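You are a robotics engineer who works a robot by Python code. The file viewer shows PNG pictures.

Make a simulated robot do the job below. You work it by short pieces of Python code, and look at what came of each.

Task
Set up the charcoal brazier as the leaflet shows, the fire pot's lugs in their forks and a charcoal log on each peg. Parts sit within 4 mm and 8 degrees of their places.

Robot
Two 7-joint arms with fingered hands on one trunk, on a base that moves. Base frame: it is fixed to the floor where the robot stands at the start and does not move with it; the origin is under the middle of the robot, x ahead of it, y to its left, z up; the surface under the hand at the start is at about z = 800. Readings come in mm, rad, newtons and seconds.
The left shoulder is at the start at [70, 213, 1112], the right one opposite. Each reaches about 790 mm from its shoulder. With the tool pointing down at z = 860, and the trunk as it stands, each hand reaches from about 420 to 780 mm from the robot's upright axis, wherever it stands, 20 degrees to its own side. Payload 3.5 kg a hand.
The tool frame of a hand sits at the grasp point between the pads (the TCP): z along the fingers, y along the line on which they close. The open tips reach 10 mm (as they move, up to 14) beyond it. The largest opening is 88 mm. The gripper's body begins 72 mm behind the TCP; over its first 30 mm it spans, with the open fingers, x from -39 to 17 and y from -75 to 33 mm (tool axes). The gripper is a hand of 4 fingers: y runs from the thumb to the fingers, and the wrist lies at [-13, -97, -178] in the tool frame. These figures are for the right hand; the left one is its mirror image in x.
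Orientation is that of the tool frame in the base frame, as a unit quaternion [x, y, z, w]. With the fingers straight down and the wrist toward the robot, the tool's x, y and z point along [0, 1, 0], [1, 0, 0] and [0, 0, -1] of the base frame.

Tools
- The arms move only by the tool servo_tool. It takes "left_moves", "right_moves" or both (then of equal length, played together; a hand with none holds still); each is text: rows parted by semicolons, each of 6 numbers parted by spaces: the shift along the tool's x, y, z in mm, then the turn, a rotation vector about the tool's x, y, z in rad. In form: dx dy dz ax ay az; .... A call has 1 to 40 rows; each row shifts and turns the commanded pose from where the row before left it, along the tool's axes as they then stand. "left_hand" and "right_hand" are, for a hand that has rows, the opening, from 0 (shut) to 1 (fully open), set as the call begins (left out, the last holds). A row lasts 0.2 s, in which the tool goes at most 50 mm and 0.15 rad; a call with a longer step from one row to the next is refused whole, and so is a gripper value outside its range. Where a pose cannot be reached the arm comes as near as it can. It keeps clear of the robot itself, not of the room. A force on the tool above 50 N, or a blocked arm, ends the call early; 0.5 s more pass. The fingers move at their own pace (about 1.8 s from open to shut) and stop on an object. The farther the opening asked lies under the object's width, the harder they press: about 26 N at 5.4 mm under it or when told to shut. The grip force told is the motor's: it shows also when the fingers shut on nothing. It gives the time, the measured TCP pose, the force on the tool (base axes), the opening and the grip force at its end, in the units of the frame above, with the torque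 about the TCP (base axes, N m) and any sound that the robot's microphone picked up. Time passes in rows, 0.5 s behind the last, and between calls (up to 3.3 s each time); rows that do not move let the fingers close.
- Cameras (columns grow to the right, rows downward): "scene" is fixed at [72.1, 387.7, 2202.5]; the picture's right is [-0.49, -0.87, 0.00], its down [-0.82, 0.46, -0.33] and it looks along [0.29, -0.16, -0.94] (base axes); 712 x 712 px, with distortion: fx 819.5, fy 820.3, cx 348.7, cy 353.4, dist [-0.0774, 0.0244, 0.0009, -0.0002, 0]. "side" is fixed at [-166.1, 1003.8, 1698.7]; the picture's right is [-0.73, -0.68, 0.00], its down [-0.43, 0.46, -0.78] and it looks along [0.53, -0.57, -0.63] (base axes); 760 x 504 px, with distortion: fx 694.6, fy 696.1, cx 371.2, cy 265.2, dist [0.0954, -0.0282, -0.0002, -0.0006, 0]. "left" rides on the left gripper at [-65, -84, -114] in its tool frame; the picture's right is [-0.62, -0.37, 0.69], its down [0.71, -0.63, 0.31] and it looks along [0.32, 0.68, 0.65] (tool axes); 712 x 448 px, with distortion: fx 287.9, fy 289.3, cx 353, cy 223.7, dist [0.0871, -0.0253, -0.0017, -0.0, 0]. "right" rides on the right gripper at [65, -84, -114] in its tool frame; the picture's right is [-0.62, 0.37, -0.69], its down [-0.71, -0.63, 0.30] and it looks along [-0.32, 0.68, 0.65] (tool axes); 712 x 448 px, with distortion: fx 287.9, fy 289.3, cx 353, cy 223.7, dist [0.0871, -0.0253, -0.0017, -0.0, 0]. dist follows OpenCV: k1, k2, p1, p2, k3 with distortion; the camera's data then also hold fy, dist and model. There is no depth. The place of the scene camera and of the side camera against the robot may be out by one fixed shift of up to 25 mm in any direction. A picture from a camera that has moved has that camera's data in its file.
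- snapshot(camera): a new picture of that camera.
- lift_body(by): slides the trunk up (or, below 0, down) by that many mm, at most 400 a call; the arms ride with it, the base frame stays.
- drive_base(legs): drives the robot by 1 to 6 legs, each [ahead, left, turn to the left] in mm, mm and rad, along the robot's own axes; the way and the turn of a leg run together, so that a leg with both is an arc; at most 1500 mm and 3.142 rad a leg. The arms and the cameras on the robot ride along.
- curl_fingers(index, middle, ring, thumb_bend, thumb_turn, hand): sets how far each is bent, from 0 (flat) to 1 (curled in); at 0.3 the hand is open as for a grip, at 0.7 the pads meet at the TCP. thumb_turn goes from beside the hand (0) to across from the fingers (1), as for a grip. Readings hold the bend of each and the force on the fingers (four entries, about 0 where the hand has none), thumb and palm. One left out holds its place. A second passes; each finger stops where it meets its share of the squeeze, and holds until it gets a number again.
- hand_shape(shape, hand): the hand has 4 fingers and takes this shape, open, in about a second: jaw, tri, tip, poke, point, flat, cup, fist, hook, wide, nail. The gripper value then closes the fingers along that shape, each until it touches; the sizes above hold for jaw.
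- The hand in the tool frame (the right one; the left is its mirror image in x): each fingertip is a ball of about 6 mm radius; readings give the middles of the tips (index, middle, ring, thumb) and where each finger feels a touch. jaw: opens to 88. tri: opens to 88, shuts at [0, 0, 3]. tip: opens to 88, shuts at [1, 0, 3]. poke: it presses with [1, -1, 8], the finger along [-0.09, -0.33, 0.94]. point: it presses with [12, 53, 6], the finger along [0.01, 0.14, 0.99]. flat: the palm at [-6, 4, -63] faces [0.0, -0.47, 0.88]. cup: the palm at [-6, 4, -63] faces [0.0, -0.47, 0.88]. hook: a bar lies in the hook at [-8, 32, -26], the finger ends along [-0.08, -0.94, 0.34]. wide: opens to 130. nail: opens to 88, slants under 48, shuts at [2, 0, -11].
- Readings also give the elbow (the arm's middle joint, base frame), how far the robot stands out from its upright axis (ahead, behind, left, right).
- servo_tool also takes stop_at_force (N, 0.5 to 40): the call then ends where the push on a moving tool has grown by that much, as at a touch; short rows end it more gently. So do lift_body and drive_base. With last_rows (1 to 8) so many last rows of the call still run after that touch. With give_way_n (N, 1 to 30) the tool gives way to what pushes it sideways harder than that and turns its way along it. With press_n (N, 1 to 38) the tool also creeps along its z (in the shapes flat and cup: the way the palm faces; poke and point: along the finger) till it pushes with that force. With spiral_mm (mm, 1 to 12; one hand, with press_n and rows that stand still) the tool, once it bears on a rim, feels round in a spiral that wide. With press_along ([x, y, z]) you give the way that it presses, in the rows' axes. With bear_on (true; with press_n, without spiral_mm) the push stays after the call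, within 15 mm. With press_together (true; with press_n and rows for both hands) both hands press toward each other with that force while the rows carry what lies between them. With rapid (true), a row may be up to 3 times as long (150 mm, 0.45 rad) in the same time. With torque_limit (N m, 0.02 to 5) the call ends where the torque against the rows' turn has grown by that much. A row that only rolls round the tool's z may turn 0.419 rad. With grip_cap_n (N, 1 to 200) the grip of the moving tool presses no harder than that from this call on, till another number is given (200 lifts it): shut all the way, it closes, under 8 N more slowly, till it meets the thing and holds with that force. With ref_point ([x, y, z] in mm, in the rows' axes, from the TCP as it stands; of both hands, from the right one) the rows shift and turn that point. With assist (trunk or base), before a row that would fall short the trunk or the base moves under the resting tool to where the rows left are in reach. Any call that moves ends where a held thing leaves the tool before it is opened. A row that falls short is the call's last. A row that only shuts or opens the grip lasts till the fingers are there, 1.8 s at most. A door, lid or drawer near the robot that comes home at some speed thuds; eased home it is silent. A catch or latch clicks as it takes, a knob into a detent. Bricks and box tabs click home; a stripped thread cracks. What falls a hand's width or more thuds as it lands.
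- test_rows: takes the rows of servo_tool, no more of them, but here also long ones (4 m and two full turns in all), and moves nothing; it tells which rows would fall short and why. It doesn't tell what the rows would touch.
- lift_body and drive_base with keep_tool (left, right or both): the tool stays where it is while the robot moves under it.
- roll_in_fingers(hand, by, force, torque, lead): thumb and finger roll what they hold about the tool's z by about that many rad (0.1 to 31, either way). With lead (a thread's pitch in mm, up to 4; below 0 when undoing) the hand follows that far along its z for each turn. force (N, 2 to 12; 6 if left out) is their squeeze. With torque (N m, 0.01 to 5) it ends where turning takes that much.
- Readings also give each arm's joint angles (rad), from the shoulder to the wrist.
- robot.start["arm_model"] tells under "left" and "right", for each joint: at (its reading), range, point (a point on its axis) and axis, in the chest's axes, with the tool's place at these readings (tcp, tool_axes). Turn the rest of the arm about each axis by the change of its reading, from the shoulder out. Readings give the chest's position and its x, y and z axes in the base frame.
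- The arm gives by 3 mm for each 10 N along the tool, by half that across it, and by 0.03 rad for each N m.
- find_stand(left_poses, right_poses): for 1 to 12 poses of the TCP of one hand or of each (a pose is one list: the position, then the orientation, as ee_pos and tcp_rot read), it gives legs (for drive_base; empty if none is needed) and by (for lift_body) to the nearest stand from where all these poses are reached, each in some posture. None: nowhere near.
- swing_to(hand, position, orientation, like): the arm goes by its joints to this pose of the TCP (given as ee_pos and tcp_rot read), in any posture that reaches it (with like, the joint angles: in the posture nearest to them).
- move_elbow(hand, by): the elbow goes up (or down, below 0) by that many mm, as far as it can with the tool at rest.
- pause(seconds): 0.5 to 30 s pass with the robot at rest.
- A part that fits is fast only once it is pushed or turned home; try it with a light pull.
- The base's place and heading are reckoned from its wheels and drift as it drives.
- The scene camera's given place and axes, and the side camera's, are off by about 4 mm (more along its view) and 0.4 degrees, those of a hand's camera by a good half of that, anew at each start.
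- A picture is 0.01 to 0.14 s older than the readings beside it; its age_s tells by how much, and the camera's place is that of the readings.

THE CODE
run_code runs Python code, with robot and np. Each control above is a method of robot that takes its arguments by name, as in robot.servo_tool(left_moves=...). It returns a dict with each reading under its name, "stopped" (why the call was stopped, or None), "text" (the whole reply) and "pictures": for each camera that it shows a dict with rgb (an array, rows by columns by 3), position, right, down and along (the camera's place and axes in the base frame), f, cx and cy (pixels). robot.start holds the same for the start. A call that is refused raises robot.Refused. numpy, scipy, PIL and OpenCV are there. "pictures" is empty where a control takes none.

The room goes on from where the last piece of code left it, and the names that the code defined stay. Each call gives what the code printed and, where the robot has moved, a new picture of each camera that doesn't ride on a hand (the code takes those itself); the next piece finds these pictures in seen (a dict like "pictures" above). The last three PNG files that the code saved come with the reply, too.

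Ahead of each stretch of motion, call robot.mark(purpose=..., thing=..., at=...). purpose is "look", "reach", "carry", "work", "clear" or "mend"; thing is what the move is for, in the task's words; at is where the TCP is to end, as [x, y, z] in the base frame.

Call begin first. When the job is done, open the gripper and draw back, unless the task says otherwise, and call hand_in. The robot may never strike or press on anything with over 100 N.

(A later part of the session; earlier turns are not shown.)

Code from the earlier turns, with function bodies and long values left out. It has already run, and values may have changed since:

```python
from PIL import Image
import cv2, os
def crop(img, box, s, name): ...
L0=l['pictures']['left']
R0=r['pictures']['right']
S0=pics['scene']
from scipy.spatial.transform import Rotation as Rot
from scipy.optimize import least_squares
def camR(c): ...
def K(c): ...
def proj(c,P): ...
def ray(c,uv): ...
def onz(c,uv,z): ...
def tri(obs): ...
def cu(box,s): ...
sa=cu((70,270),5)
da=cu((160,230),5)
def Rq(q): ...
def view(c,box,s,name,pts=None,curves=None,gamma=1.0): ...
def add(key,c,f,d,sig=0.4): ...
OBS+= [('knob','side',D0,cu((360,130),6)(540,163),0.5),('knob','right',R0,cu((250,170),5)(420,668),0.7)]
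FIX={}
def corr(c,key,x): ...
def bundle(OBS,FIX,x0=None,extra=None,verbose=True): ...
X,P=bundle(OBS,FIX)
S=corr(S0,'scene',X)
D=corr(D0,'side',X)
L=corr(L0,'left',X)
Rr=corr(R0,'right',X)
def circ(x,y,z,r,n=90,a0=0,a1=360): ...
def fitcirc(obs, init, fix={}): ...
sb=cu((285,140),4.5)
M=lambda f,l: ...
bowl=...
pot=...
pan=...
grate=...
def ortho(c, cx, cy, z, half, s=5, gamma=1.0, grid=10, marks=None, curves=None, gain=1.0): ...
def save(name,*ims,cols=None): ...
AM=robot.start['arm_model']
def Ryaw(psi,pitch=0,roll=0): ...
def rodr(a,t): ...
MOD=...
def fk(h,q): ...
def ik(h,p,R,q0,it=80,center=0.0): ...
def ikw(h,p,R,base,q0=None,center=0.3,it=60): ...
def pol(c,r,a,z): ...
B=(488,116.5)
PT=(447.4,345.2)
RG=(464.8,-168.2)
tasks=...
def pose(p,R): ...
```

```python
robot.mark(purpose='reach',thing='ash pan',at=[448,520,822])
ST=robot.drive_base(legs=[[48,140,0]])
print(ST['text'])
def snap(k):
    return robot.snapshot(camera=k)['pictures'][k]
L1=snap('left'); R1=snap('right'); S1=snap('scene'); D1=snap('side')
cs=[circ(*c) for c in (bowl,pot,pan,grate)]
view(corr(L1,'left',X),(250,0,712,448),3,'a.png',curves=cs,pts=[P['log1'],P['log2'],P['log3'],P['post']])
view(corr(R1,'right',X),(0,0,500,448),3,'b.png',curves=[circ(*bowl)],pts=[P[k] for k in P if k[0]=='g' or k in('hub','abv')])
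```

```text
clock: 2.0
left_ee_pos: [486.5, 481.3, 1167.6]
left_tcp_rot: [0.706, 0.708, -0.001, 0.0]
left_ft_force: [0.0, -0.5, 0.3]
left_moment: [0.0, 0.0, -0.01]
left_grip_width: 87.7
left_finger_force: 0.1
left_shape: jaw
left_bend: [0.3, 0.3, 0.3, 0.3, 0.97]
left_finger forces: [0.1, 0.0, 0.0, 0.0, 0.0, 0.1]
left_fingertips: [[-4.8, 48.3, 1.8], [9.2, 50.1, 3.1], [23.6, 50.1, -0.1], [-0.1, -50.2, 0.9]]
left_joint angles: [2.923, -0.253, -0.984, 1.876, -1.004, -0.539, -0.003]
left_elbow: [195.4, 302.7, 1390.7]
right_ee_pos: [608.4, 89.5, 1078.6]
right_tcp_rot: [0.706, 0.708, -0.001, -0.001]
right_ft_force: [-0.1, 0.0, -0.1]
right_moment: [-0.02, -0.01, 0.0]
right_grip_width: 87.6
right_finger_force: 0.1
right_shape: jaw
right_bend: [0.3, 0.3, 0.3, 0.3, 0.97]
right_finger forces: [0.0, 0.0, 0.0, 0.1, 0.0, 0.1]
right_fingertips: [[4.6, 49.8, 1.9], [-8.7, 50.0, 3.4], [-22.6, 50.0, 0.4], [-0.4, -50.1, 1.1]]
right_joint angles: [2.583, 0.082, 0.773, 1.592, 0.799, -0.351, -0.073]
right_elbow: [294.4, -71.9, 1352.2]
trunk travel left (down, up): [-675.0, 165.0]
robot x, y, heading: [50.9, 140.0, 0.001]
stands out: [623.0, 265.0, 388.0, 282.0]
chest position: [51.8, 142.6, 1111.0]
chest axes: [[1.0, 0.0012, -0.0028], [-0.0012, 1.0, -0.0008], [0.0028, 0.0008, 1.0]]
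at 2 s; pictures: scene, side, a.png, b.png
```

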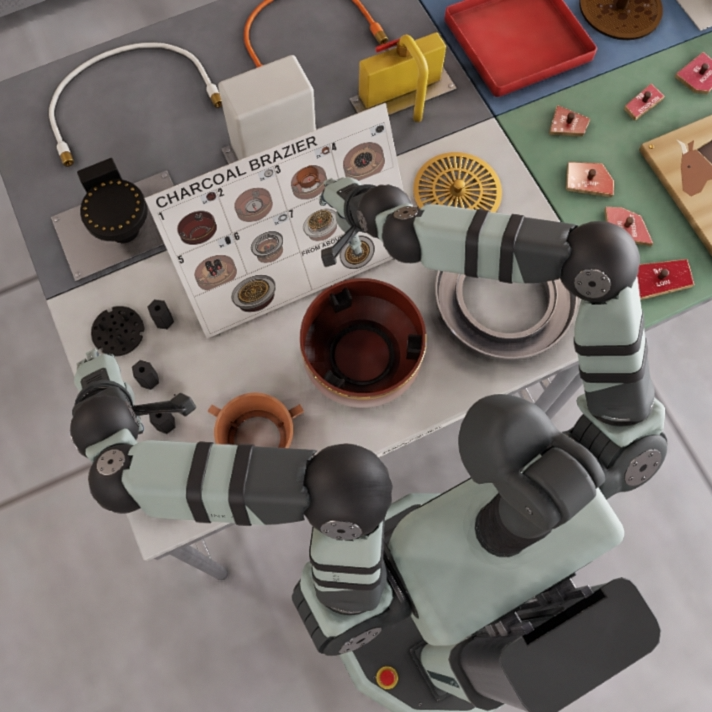

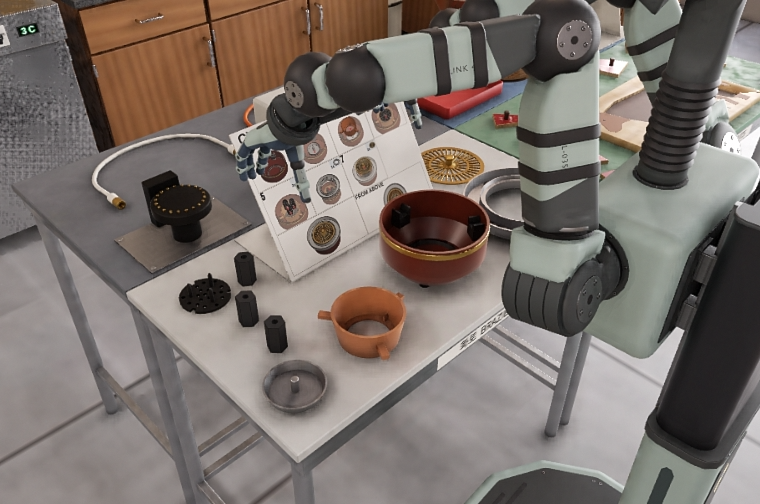

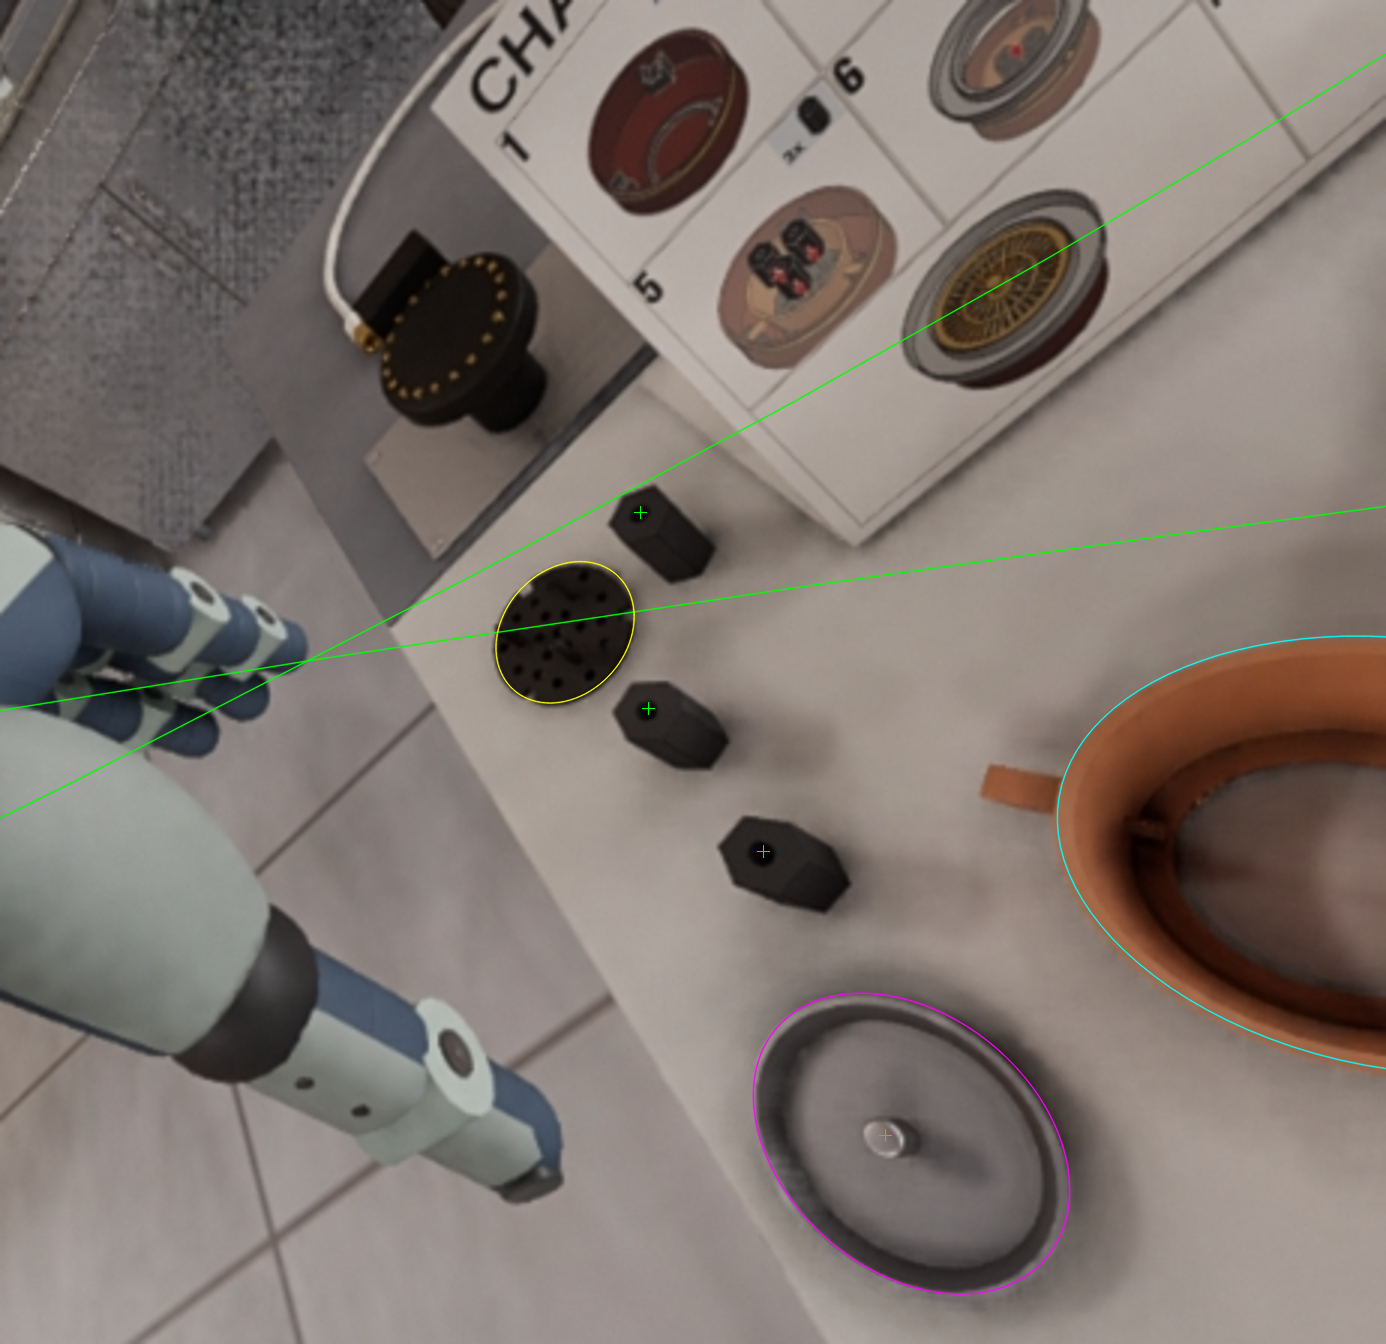

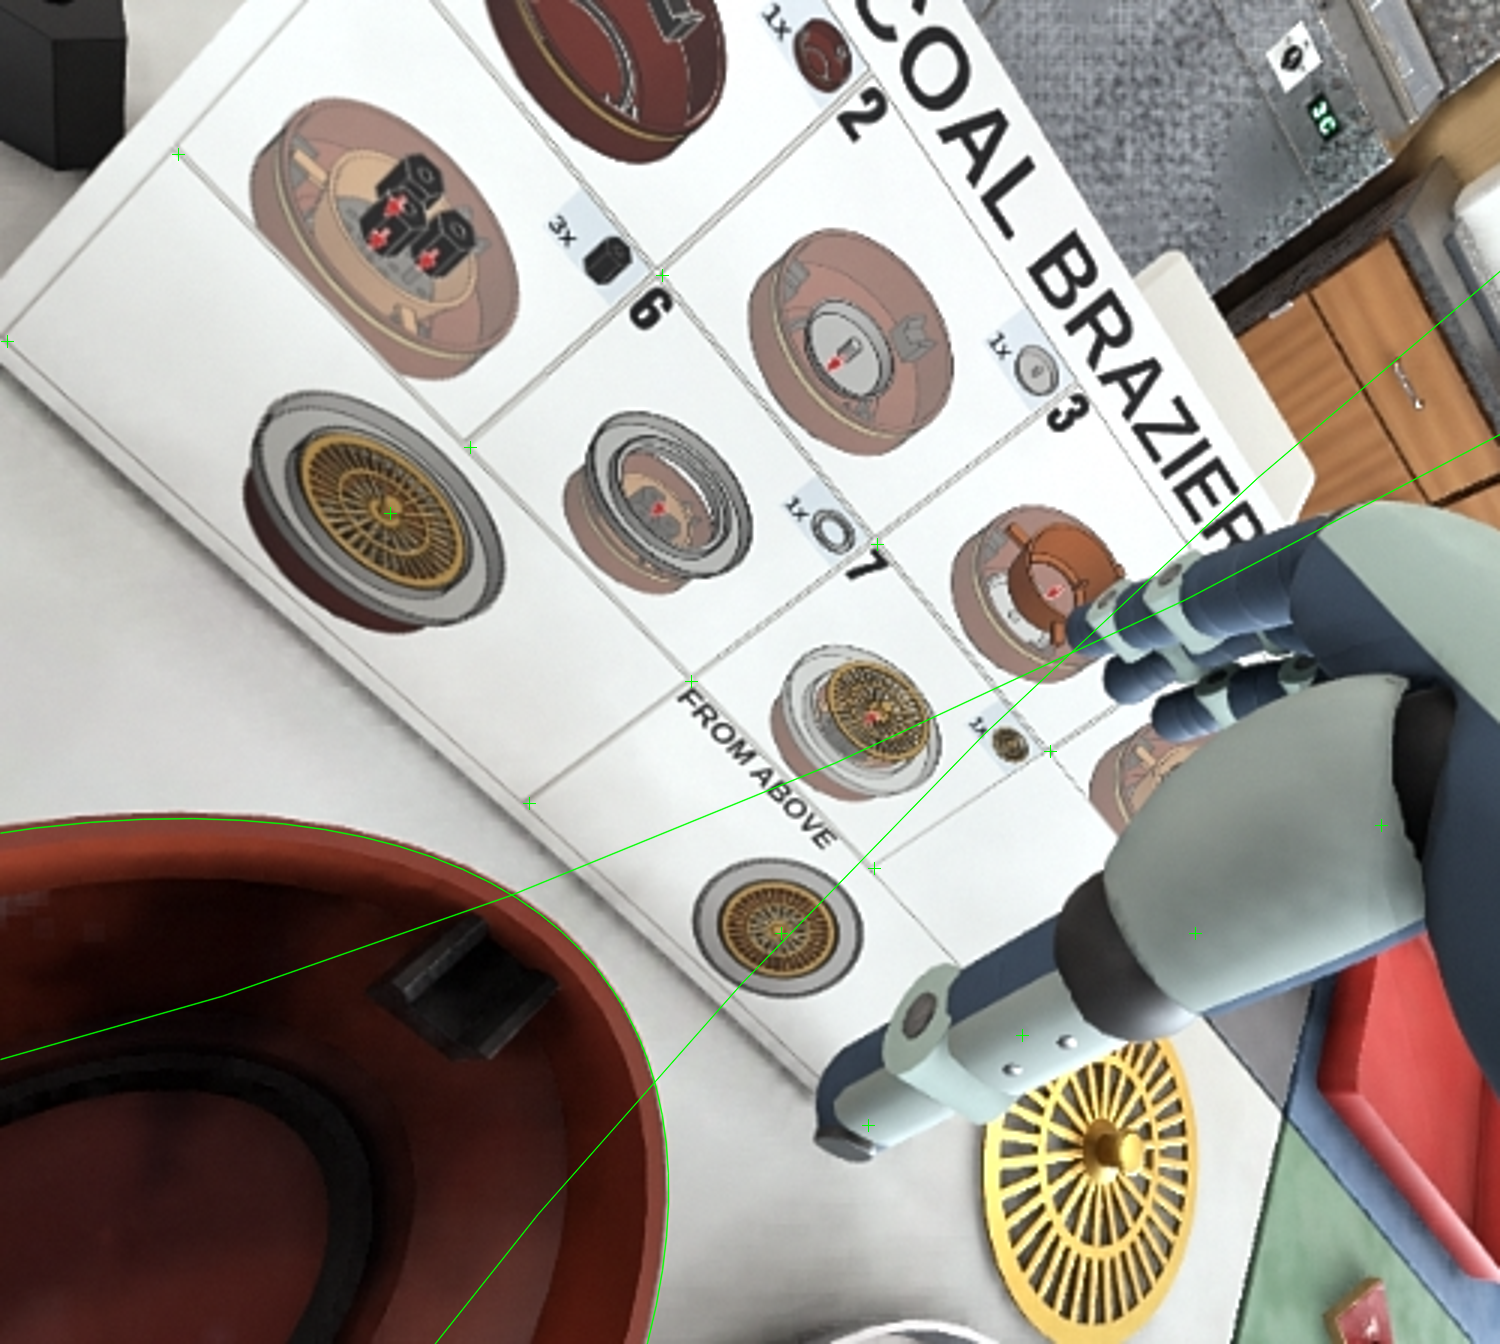

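```python
def plane_view(c,o,ex,ey,w,h,s,gamma=1.0):
    j,i=np.meshgrid(np.arange(int(w*s)),np.arange(int(h*s)))
    Pw=o+((j.ravel()+.5)/s)[:,None]*ex+((i.ravel()+.5)/s)[:,None]*ey
    uv=proj(c,Pw).reshape(*j.shape,2).astype(np.float32)
    img=(255*(c['rgb']/255.)**gamma).astype(np.uint8)
    return cv2.remap(img,uv[...,0],uv[...,1],cv2.INTER_LANCZOS4)
ex=P['g42']-P['g02']; ex/=np.linalg.norm(ex); ey=P['g23']-P['g21']; ey-=ex*(ey@ex); ey/=np.linalg.norm(ey)
R1c=corr(R1,'right',X)
save('a.png',plane_view(R1c,P['g02']-88*ey,ex,ey,100,90,12,0.6))
save('b.png',plane_view(R1c,P['TL'],ex,ey,420,300,3.6))
view(R1,(270,350,460,448),7,'c.png')
```

```text
at 2 s; pictures: a.png, b.png, c.png
```

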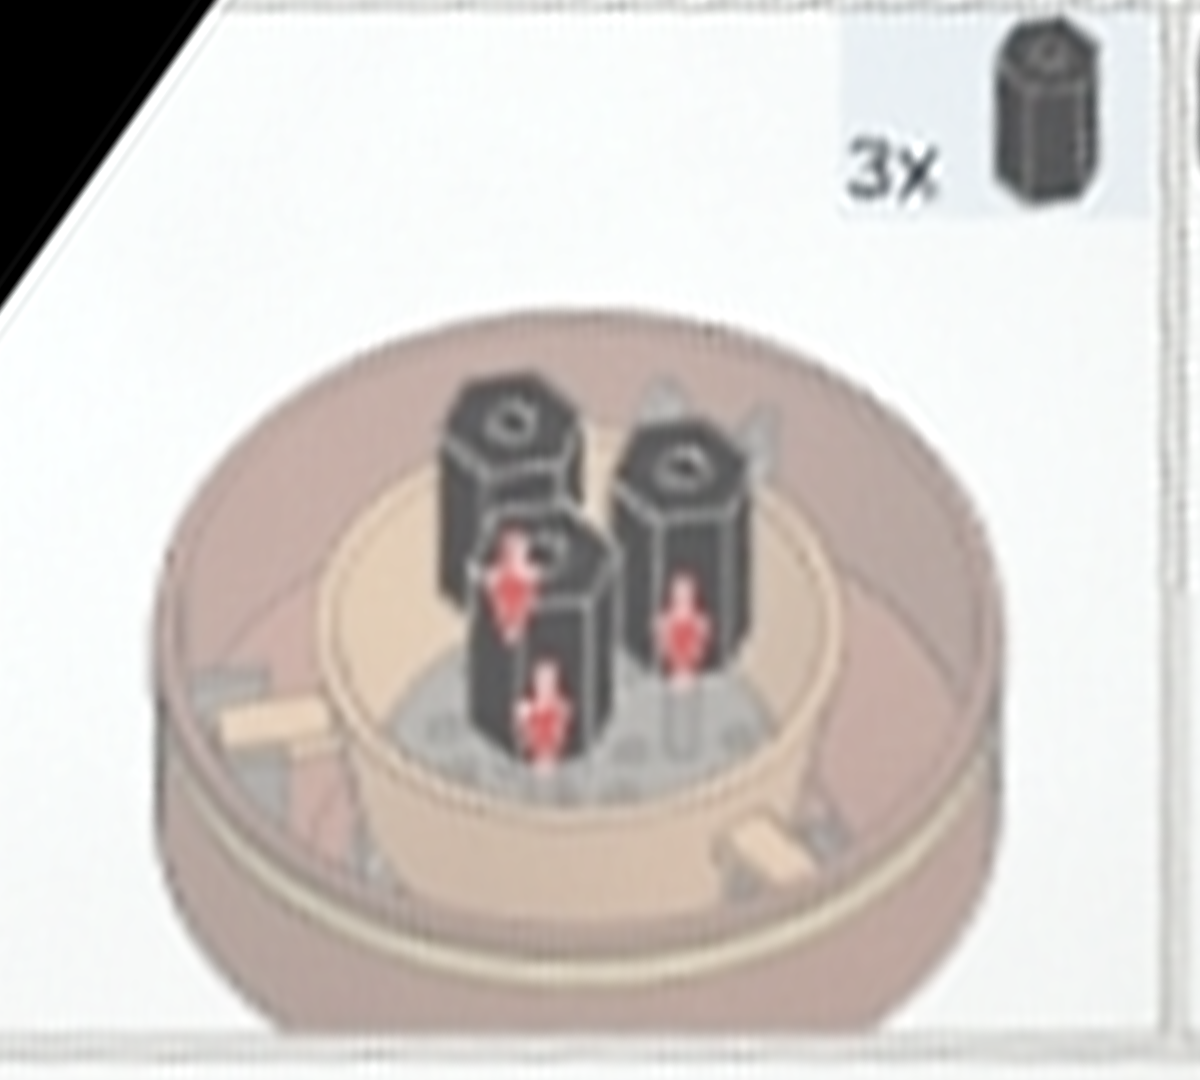

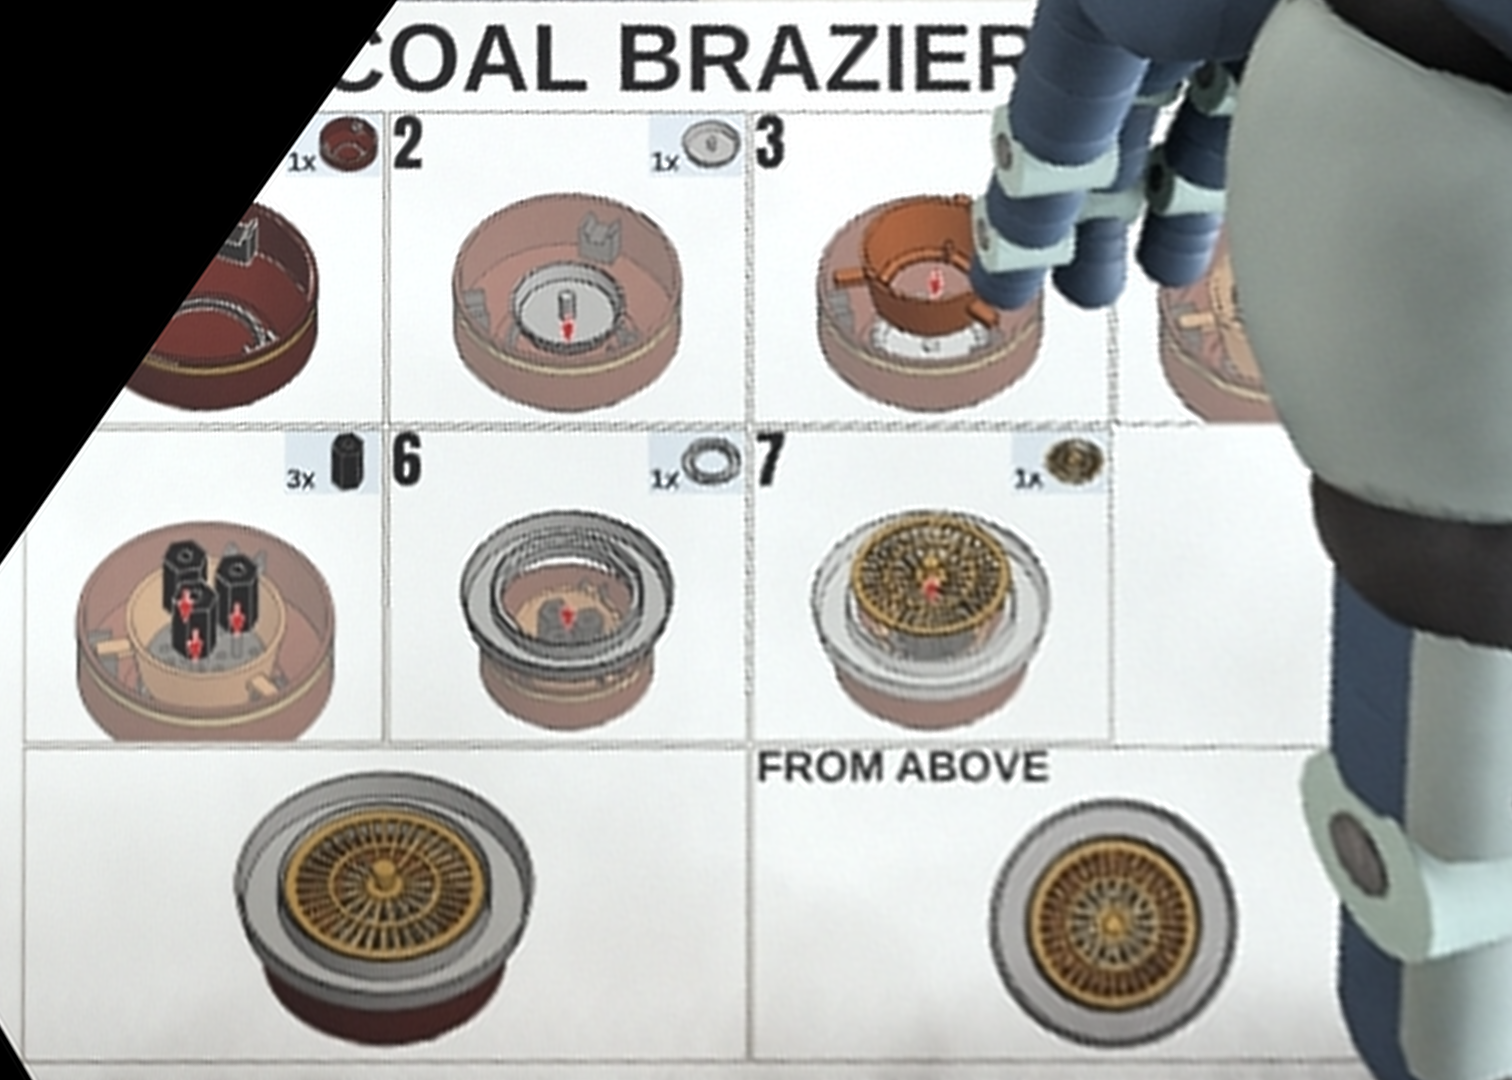

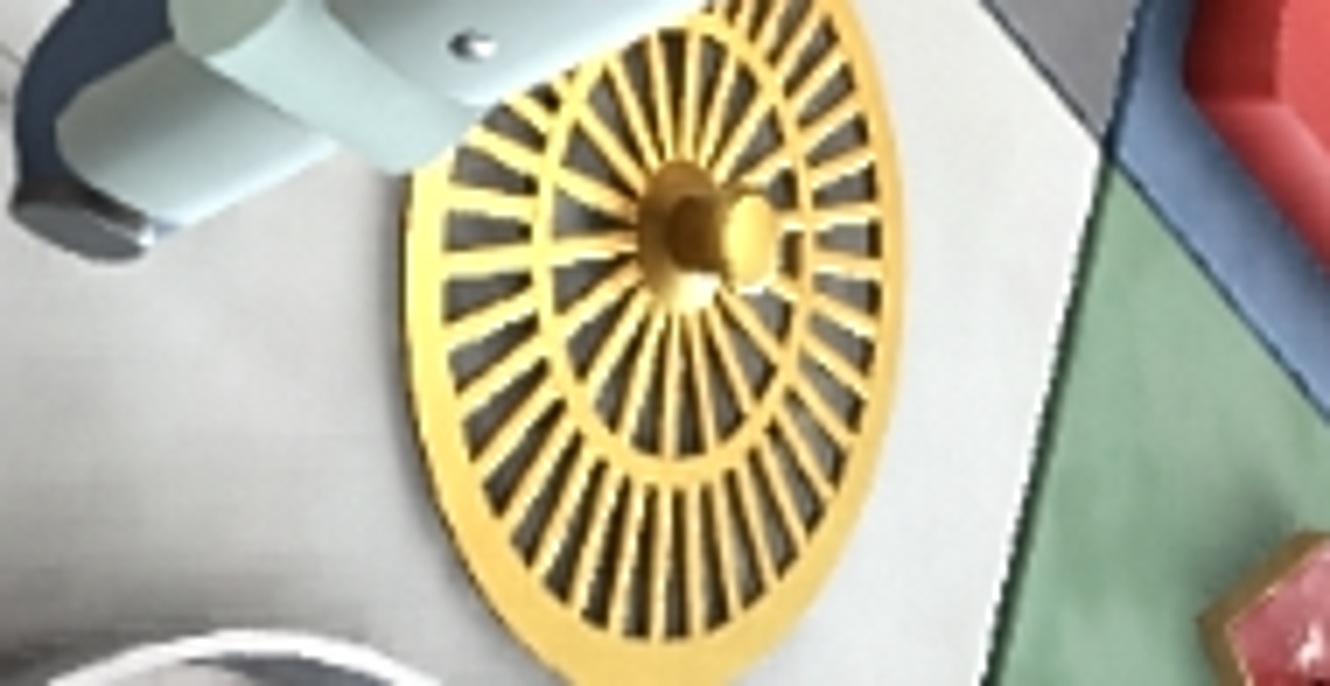

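```python
add('left',L1,cu((250,0),3),{'log1':(639,513),'log2':(647,710),'log3':(762,854),'post':(884,1139),'TL':(432,107),'g11':(826,71),'g12':(947,225),'g02':(752,410),'g03':(861,526),'g23':(1309,158)},0.5)
add('right',R1,cu((0,0),3),{'g02':(178,152),'g03':(5,340),'g11':(659,274),'g12':(467,444),'g21':(876,542),'g22':(690,680),'g23':(526,802),'g31':(1050,749),'g32':(872,868),'hub':(388,511),'abv':(779,930)},0.5)
add('right',R1,cu((270,350),7),{'knob':(750,243)},0.5)
OLD={id(L0),id(R0)}
PP={}  # per-picture correction
def corr2(c,key,x,pp=None):
    d=corr(c,key,x)
    if pp is not None:
        Rw=Rot.from_rotvec(pp[3:]/1000).as_matrix()
        d['position']=d['position']+pp[:3]
        for a in('right','down','along'): d[a]=Rw@d[a]
    return d
def bundle2(OBS,FIX,x0,P0,extra=None,verbose=True):
    names=sorted({o[0] for o in OBS if o[0] not in FIX})
    cams={}
    for o in OBS: cams.setdefault(id(o[2]),[o[1],o[2],[]])[2].append(o)
    hp=[k for k,v in cams.items() if v[0] in('left','right')]
    Pi=[P0[n] if n in P0 else tri([(corr(o[2],o[1],x0),o[3]) for o in OBS if o[0]==n])[0] for n in names]
    nh=len(hp)
    def res(v,ret=False):
        x=v[:27]; od=v[27:30]; pp=v[30:30+6*nh].reshape(-1,6)
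        P=dict(zip(names,v[30+6*nh:].reshape(-1,3)))
        odo=lambda p: np.array([od[0]-od[2]/1000*p[1],od[1]+od[2]/1000*p[0],0])
        P.update({k:(p+odo(p) if k[:2] in('tl','tr') else p) for k,p in FIX.items()})
        r=[];ol=[];PPs={}
        for k,(key,c,os_) in cams.items():
            q=None
            if k in hp:
                q=pp[hp.index(k)].copy()
                if k in OLD: q[:3]+=odo(c['position']); q[5]+=od[2]
                PPs[k]=q
            cc=corr2(c,key,x,q)
            r.append((proj(cc,[P[o[0]] for o in os_])-np.array([o[3] for o in os_]))/np.array([o[4] for o in os_])[:,None]); ol+=os_
        r=np.vstack(r)
        if ret: return P,r,ol,PPs
        pr=[x[:3]/13,od/[2,3,2.5],(pp/np.array([.7,.7,.7,1.2,1.2,1.2])).ravel()]
        for i in range(4):
            p=x[3+6*i:9+6*i]; k=1 if i<2 else 0.55
            pr+=[p[:3]/(k*np.array([2.3,2.3,4])),p[3:]/(k*4.5)]
        e=[] if extra is None else [np.array(extra(P),float)]
        return np.concatenate([r.ravel()]+pr+e)
    sol=least_squares(res,np.r_[x0,np.zeros(3+6*nh),np.ravel(Pi)],loss='soft_l1',f_scale=2,max_nfev=30)
    P,r,ol,PPs=res(sol.x,True); PP.update(PPs)
    if verbose:
        print('shift',sol.x[:3],'odo',sol.x[27:30]); print(sol.x[3:27].reshape(4,6)); print(sol.x[30:30+6*nh].reshape(-1,6))
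        for o,rr in zip(ol,r):
            if np.linalg.norm(rr)>2: print(' big',o[0],o[1],rr*o[4])
        print('rms',np.sqrt(np.mean(np.square(r))))
    return sol.x[:27],P
def C(c,key): return corr2(c,key,X,PP.get(id(c)))
ext=lambda P:[(P['log1'][2]-P['log2'][2])/0.2,(P['log3'][2]-P['log2'][2])/0.2,(P['TL'][2]-P['TR'][2])/0.7,(P['g02'][2]-P['g42'][2])/0.4,(P['g03'][2]-P['g43'][2])/0.4]
X,P=bundle2(OBS,FIX,X,P,ext)
for k in ('log1','log2','log3','post','knob','g03','g43'): print(k,P[k])
S=C(S1,'scene'); D=C(D1,'side'); L=C(L0,'left'); Rr=C(R0,'right'); L1c=C(L1,'left'); R1c=C(R1,'right')
save('a.png',*[ortho(c,*P[k],28,8,0.4,grid=5) for c in (C(S0,'scene'),D,L1c) for k in('log1','log2','log3')],cols=3)
save('b.png',*[ortho(c,448,520,z,62,6,0.8) for z in (819,804) for c in (C(S0,'scene'),L1c)],cols=2)
view(D,(230,240,340,420),8,'c.png',gamma=0.6,pts=[[*P[k][:2],z] for k in('log1','log2','log3','post') for z in (800,P[k][2])])
```

```text
shift [  5.12 -10.72 -15.51] odo [-0.06  0.93  0.06]
[[ 1.   -0.47  4.41 -3.88 -2.49  3.22]
 [-0.57  0.01 -3.33  1.51  0.73 -3.75]
 [-0.71 -0.51  0.61 -0.73  0.93  1.79]
 [-0.81  2.46 -1.72  1.37  1.28  2.49]]
[[-0.02  0.03  0.07  0.09 -0.07 -0.1 ]
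 [-0.31 -0.16 -0.04 -0.46  0.27  0.29]
 [ 0.24  0.01  0.08 -0.29 -0.32  0.31]
 [-0.25 -0.03 -0.18  0.16  0.3  -0.07]]
rms 0.4199381898908639
log1 [725.42 396.98 862.93]
log2 [634.08 467.12 862.91]
log3 [546.84 474.95 862.91]
post [447.93 521.67 832.42]
knob [ 697.72 -210.69  828.64]
g03 [657.15 334.34 814.53]
g43 [631.76 -64.21 814.58]
at 2 s; pictures: a.png, b.png, c.png
```

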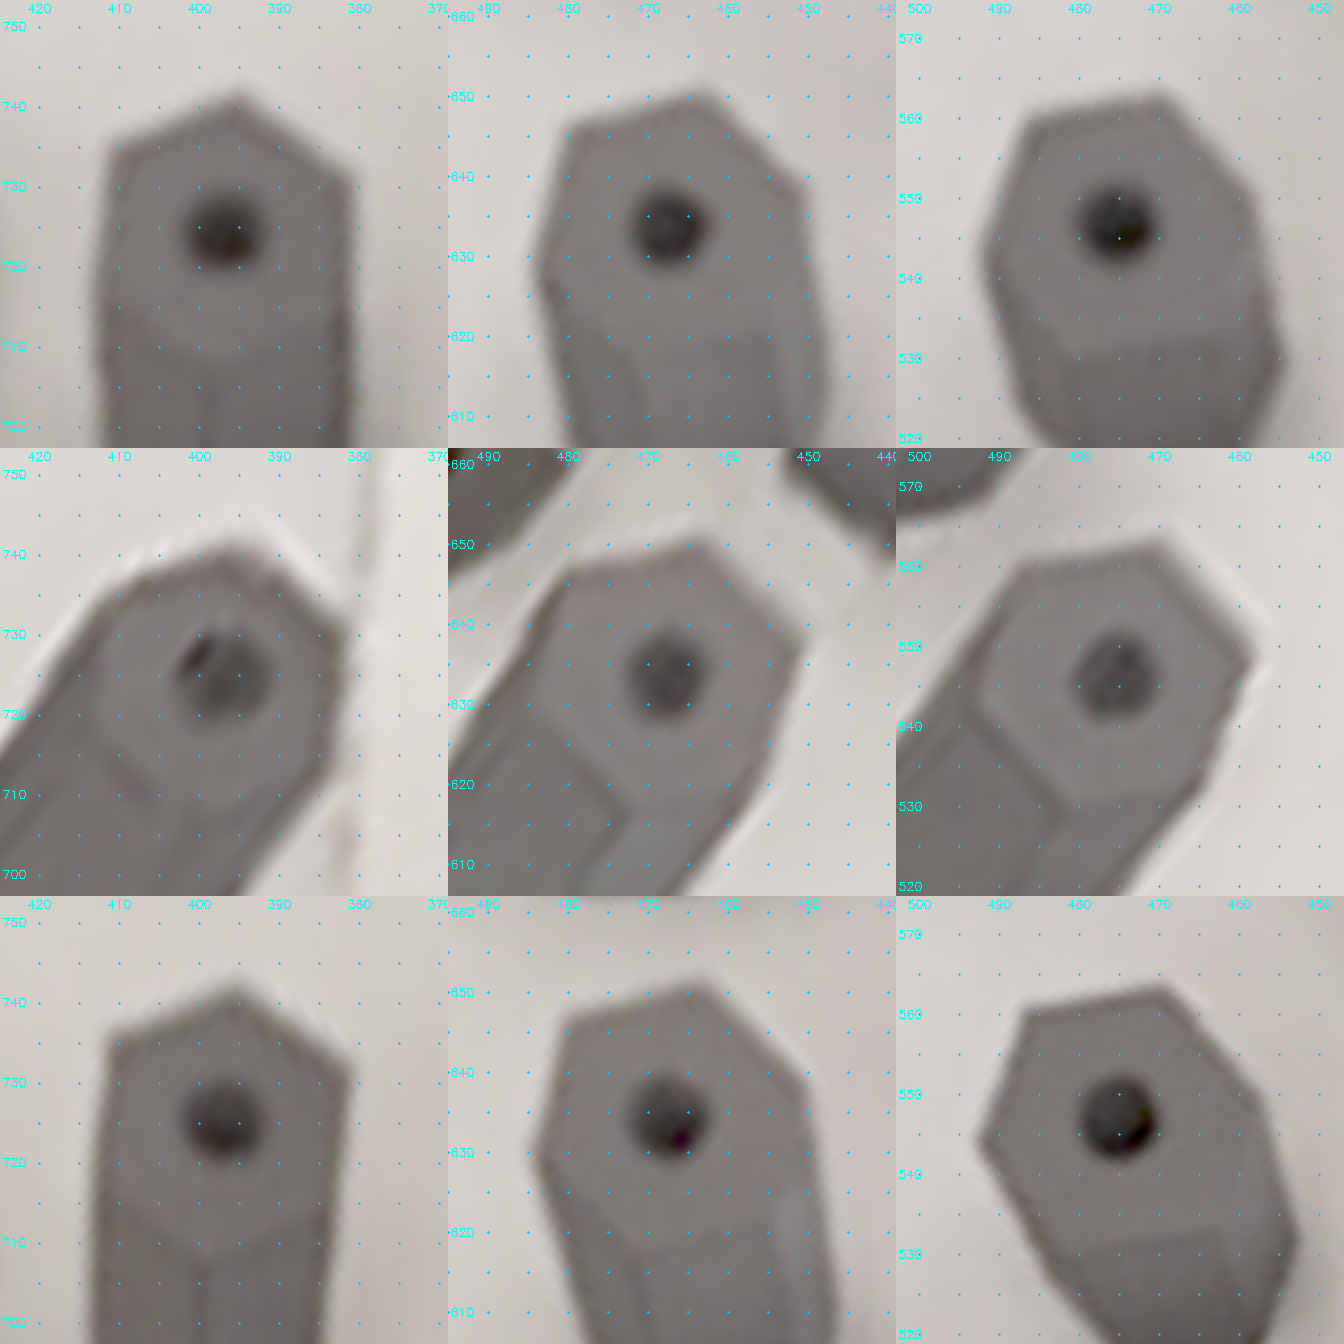

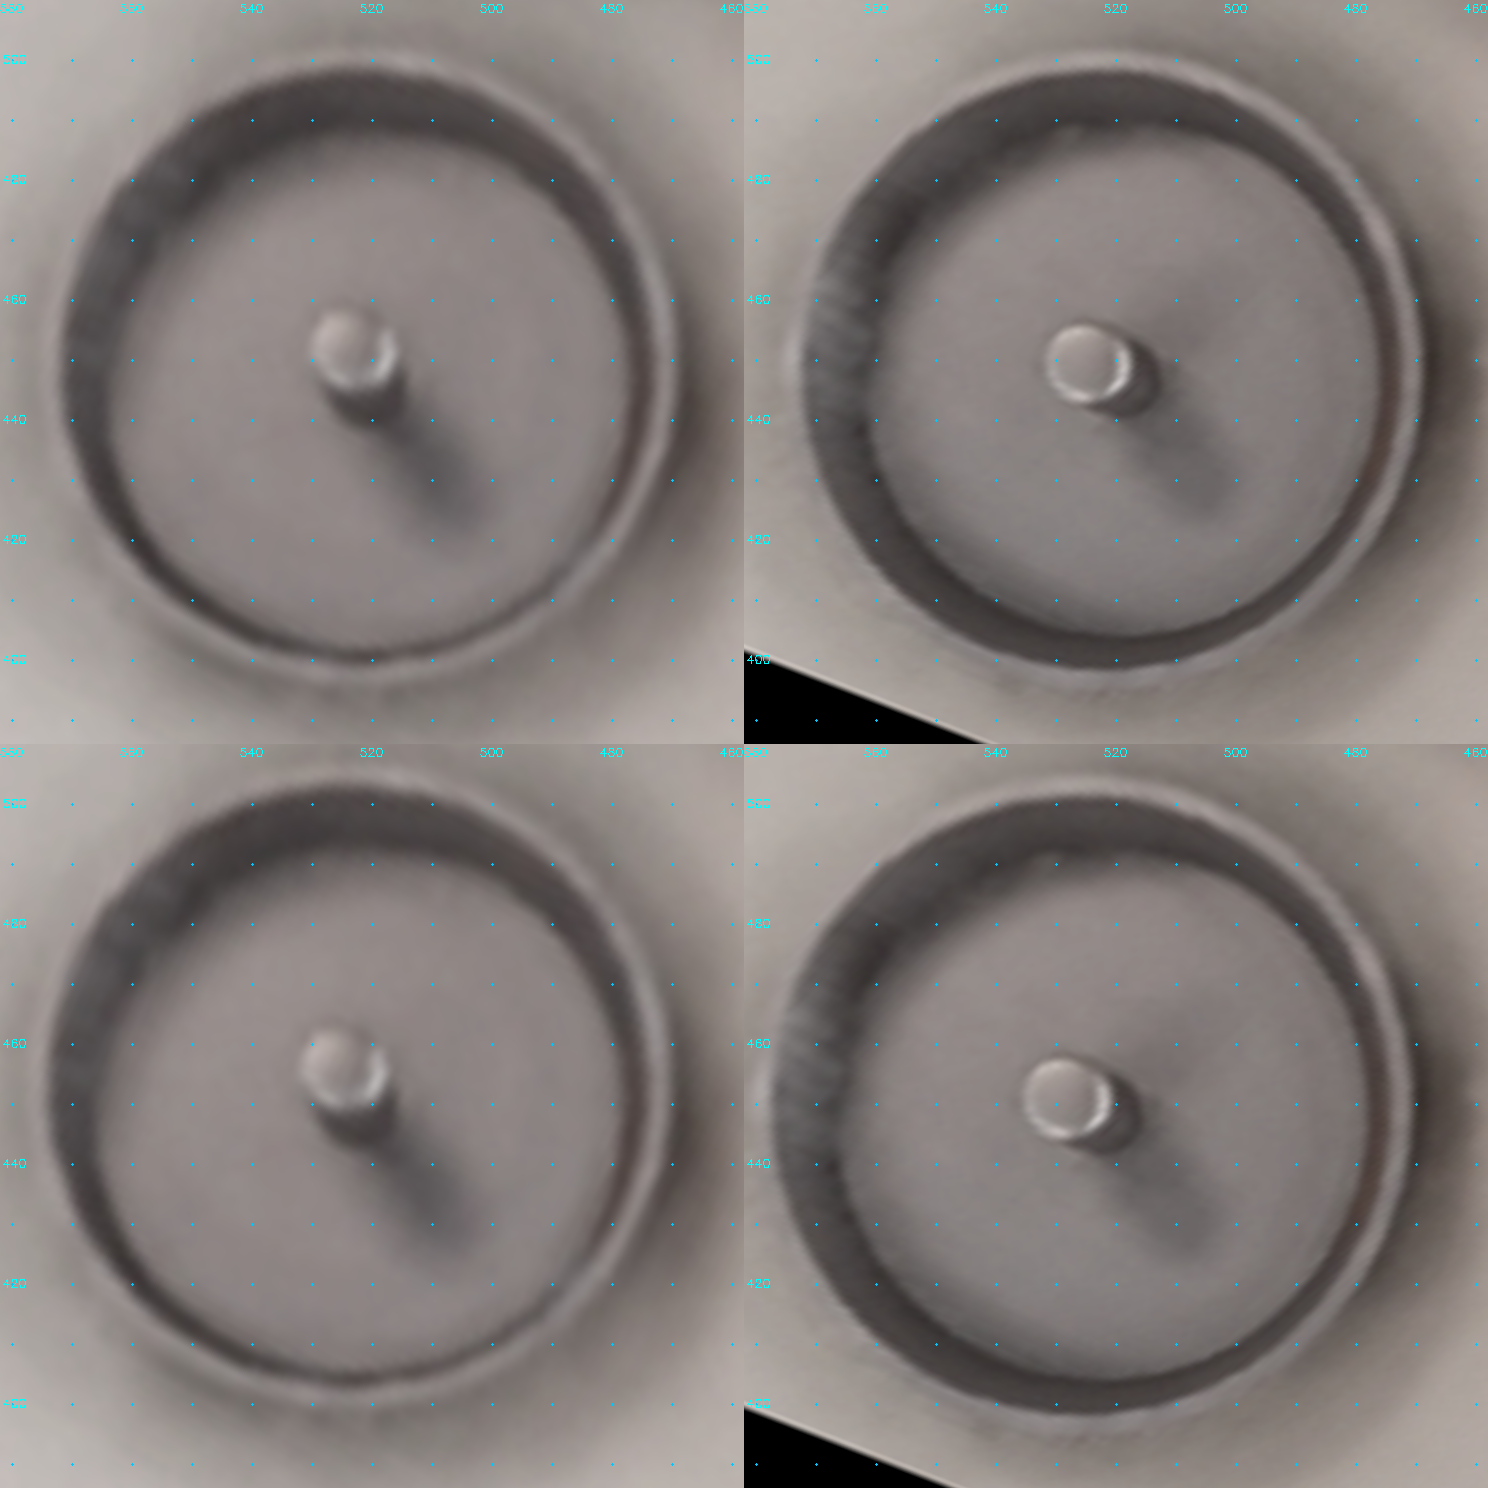

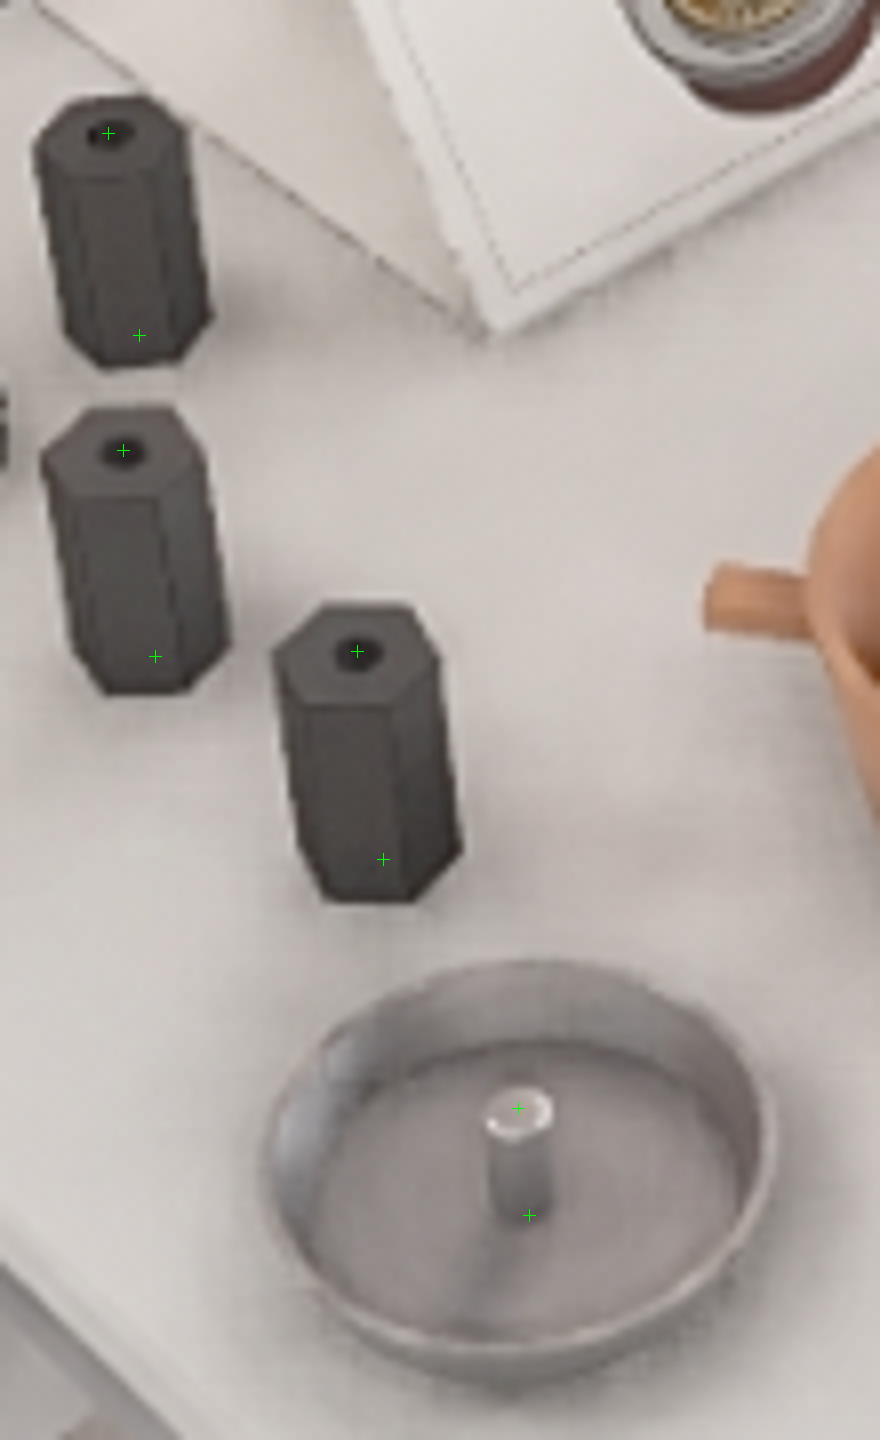

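```python
from scipy.spatial.transform import Slerp
def cur(h): return np.array(ST[h+'_ee_pos'],float),Rq(ST[h+'_tcp_rot'])
def yawof(R): return np.degrees(np.arctan2(R[1,1],R[0,1]))
def curve(pts,rad=40,n=400):
    # polyline with rounded corners -> dense points and for each the polyline parameter
    pts=[np.array(p,float) for p in pts]; out=[pts[0]]; 
    for i in range(1,len(pts)-1):
        a,b,c=pts[i-1],pts[i],pts[i+1]; r=rad[i-1] if hasattr(rad,'__len__') else rad
        la_,lc=np.linalg.norm(a-b),np.linalg.norm(c-b)
        p0=b+(a-b)/la_*min(r,la_*(1 if i==1 else .5)); p2=b+(c-b)/lc*min(r,lc*(1 if i==len(pts)-2 else .5))
        for t in np.linspace(0,1,20): out.append((1-t)**2*p0+2*t*(1-t)*b+t*t*p2)
    out.append(pts[-1]); out=np.array(out)
    d=np.r_[0,np.cumsum(np.linalg.norm(np.diff(out,axis=0),axis=1)+1e-9)]
    s=np.linspace(0,d[-1],n); return np.stack([np.interp(s,d,out[:,k]) for k in range(3)],1)
def traj(p0,R0_,via,R1_,rad=40,rs=(0,1),n=400):
    Pp=curve([p0]+list(via),rad,n); u=np.clip((np.linspace(0,1,n)-rs[0])/(rs[1]-rs[0]),0,1)
    u=0.5*u+0.5*(u*u*(3-2*u))
    Rs=Slerp([0,1],Rot.from_matrix([R0_,R1_]))(u)
    return Pp,Rs
def sample(trs,v=42,w=0.125,ramp=(2,2),nmin=1):
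    n=len(trs[0][0]); cost=np.zeros(n-1)
    for Pp,Rs in trs:
        cost=np.maximum(cost,np.maximum(np.linalg.norm(np.diff(Pp,axis=0),axis=1)/v,(Rs[:-1].inv()*Rs[1:]).magnitude()/w))
    cc=np.r_[0,np.cumsum(cost+1e-9)]; T=cc[-1]
    N=nmin
    while True:
        k=np.arange(N); sp=np.minimum(1,np.minimum((k+1)/(ramp[0]+1),(N-k)/(ramp[1]+1)))
        if sp.sum()>=T: break
        N+=1
    idx=np.interp(np.r_[0,np.cumsum(sp)]/sp.sum()*T,cc,np.arange(n))
    out=[]
    for Pp,Rs in trs:
        out.append((np.stack([np.interp(idx,np.arange(n),Pp[:,k]) for k in range(3)],1),Slerp(np.arange(n),Rs)(np.clip(idx,0,n-1)).as_matrix()))
    return out
def rows(Pp,Rs):
    r=[]
    for i in range(len(Pp)-1):
        d=Rs[i].T@(Pp[i+1]-Pp[i]); a=Rot.from_matrix(Rs[i].T@Rs[i+1]).as_rotvec()
        r.append('%.3f %.3f %.3f %.5f %.5f %.5f'%(*d,*a))
    return '; '.join(r)
def plan(v=42,w=0.125,ramp=(2,2),nmin=1,**hands):
    trs=[]
    for h,sp in hands.items():
        trs.append(traj(*cur(h),**sp) if isinstance(sp,dict) else sp)
    sm=sample(trs,v,w,ramp,nmin)
    return {h+'_moves':rows(*s) for h,s in zip(hands,sm)}
def show(r,hs=('left','right')):
    print('t',r['clock'],'stopped:',r['stopped'])
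    for h in hs:
        R=Rq(r[h+'_tcp_rot'])
        print(' ',h,np.array(r[h+'_ee_pos']),'yaw %.1f'%yawof(R),'z-axis',R[:,2].round(3),'F',r[h+'_ft_force'],'M',r[h+'_moment'],'w',r[h+'_grip_width'],'gf',r[h+'_finger_force'],'ff',r[h+'_finger forces'])
        print('    tips',r[h+'_fingertips'],'q',r[h+'_joint angles'])
    known=('clock','left_','right_','trunk travel','robot x','stands out','chest')
    for ln in r['text'].split('\n'):
        if not ln.startswith(known) or 'mean' in ln or 'touch' in ln: print('  >',ln)
def go(hs=None,**kw):
    global ST
    ST=robot.servo_tool(**kw)
    show(ST,hs or [h for h in('left','right') if h+'_moves' in kw]); return ST
def test(pl): print(len(list(pl.values())[0].split(';')),'rows:',robot.test_rows(**pl)['text'])
POST=np.array([447.9,521.7])
RL=Ryaw(10)
gp=np.r_[POST,821]-RL@np.array([1.5,0,0])
pl=plan(left=dict(via=[gp+[0,0,130],gp+[0,0,45]],R1_=RL,rad=80),right=dict(via=[[500,-70,1060]],R1_=Ryaw(75)))
test(pl)
```

```text
13 rows: every row is in reach
left fingertips at the last pose, as now bent (base frame): [[495.0, 522.0, 865.0], [494.0, 536.0, 864.0], [491.0, 550.0, 867.0], [397.0, 510.0, 866.0]]
right fingertips at the last pose, as now bent (base frame): [[507.0, -22.0, 1060.0], [520.0, -24.0, 1059.0], [534.0, -28.0, 1062.0], [486.0, -119.0, 1061.0]]
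at 2 s; pictures: scene, side
```

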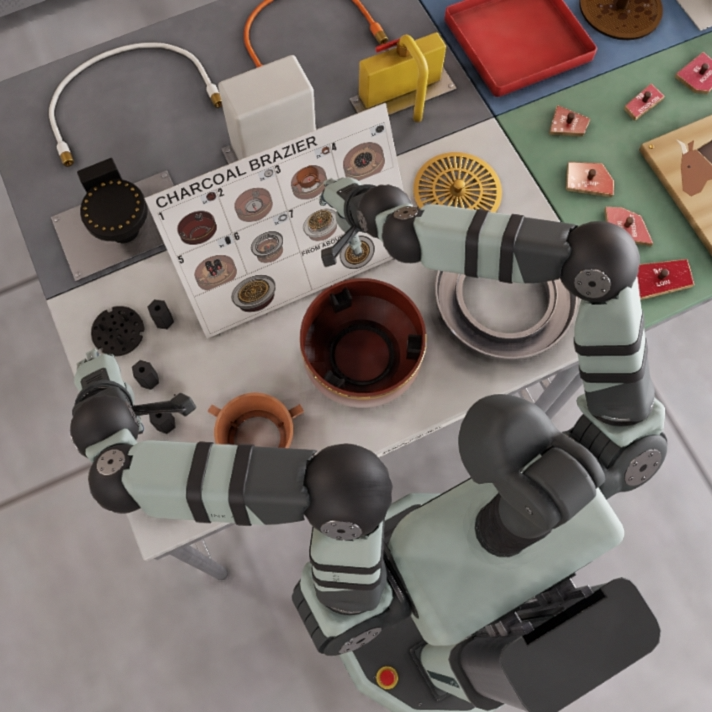

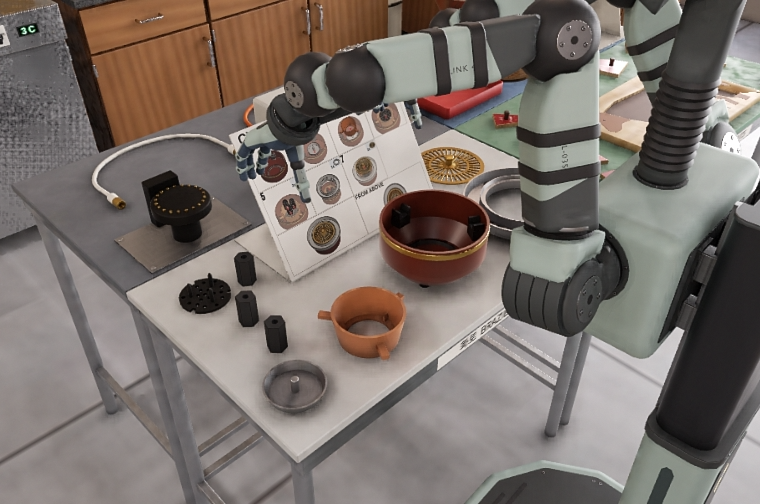

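```python
robot.mark(purpose='reach',thing='ash pan',at=list(gp))
go(**pl,left_hand=0.4,right_hand=0.3)
L2=snap('left'); R2=snap('right')
def tips(h):
    p,R=cur(h); return p+np.array(ST[h+'_fingertips'])@R.T
view(C(L2,'left'),(250,100,650,448),3.5,'a.png',pts=np.r_[tips('left'),[P['post'],P['log3'],P['log2'],P['log1']]],curves=[circ(*POST,832.4,7),circ(*POST,819,52.5)])
view(C(R2,'right'),(0,0,712,448),2,'b.png',pts=tips('right'),curves=[circ(*bowl),circ(*pot)])
```

```text
t 5.6 stopped: None
  left [448.3 517.7 867.1] yaw 9.5 z-axis [ 0. -0. -1.] F [-0.1, 0.0, -0.4] M [-0.01, -0.04, 0.0] w 35.7 gf 0.0 ff [0.1, 0.0, 0.0, 0.0, 0.1, 0.0]
    tips [[-5.2, 23.3, 3.1], [9.2, 23.8, 2.4], [22.5, 23.8, 0.7], [-0.1, -25.0, 2.9]] q [2.328, 0.084, -0.836, 2.314, -0.822, 0.44, -0.482]
  right [ 498.5  -68.1 1062.7] yaw 74.9 z-axis [ 0. -0. -1.] F [-0.1, 0.0, -0.4] M [0.04, -0.04, 0.03] w 25.1 gf 0.1 ff [0.0, 0.1, 0.1, 0.1, 0.1, 0.1]
    tips [[5.2, 18.6, 2.6], [-8.9, 19.0, 1.7], [-23.0, 19.6, 0.0], [-0.3, -20.3, 2.6]] q [2.813, 0.761, 0.384, 1.862, 0.339, -0.876, -1.508]
  > left joints allow a turn about the tool's z of: [3.491, -0.524]
  > right joints allow a turn about the tool's z of: [3.316, -2.443]
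at 6 s; pictures: scene, side, a.png, b.png
```

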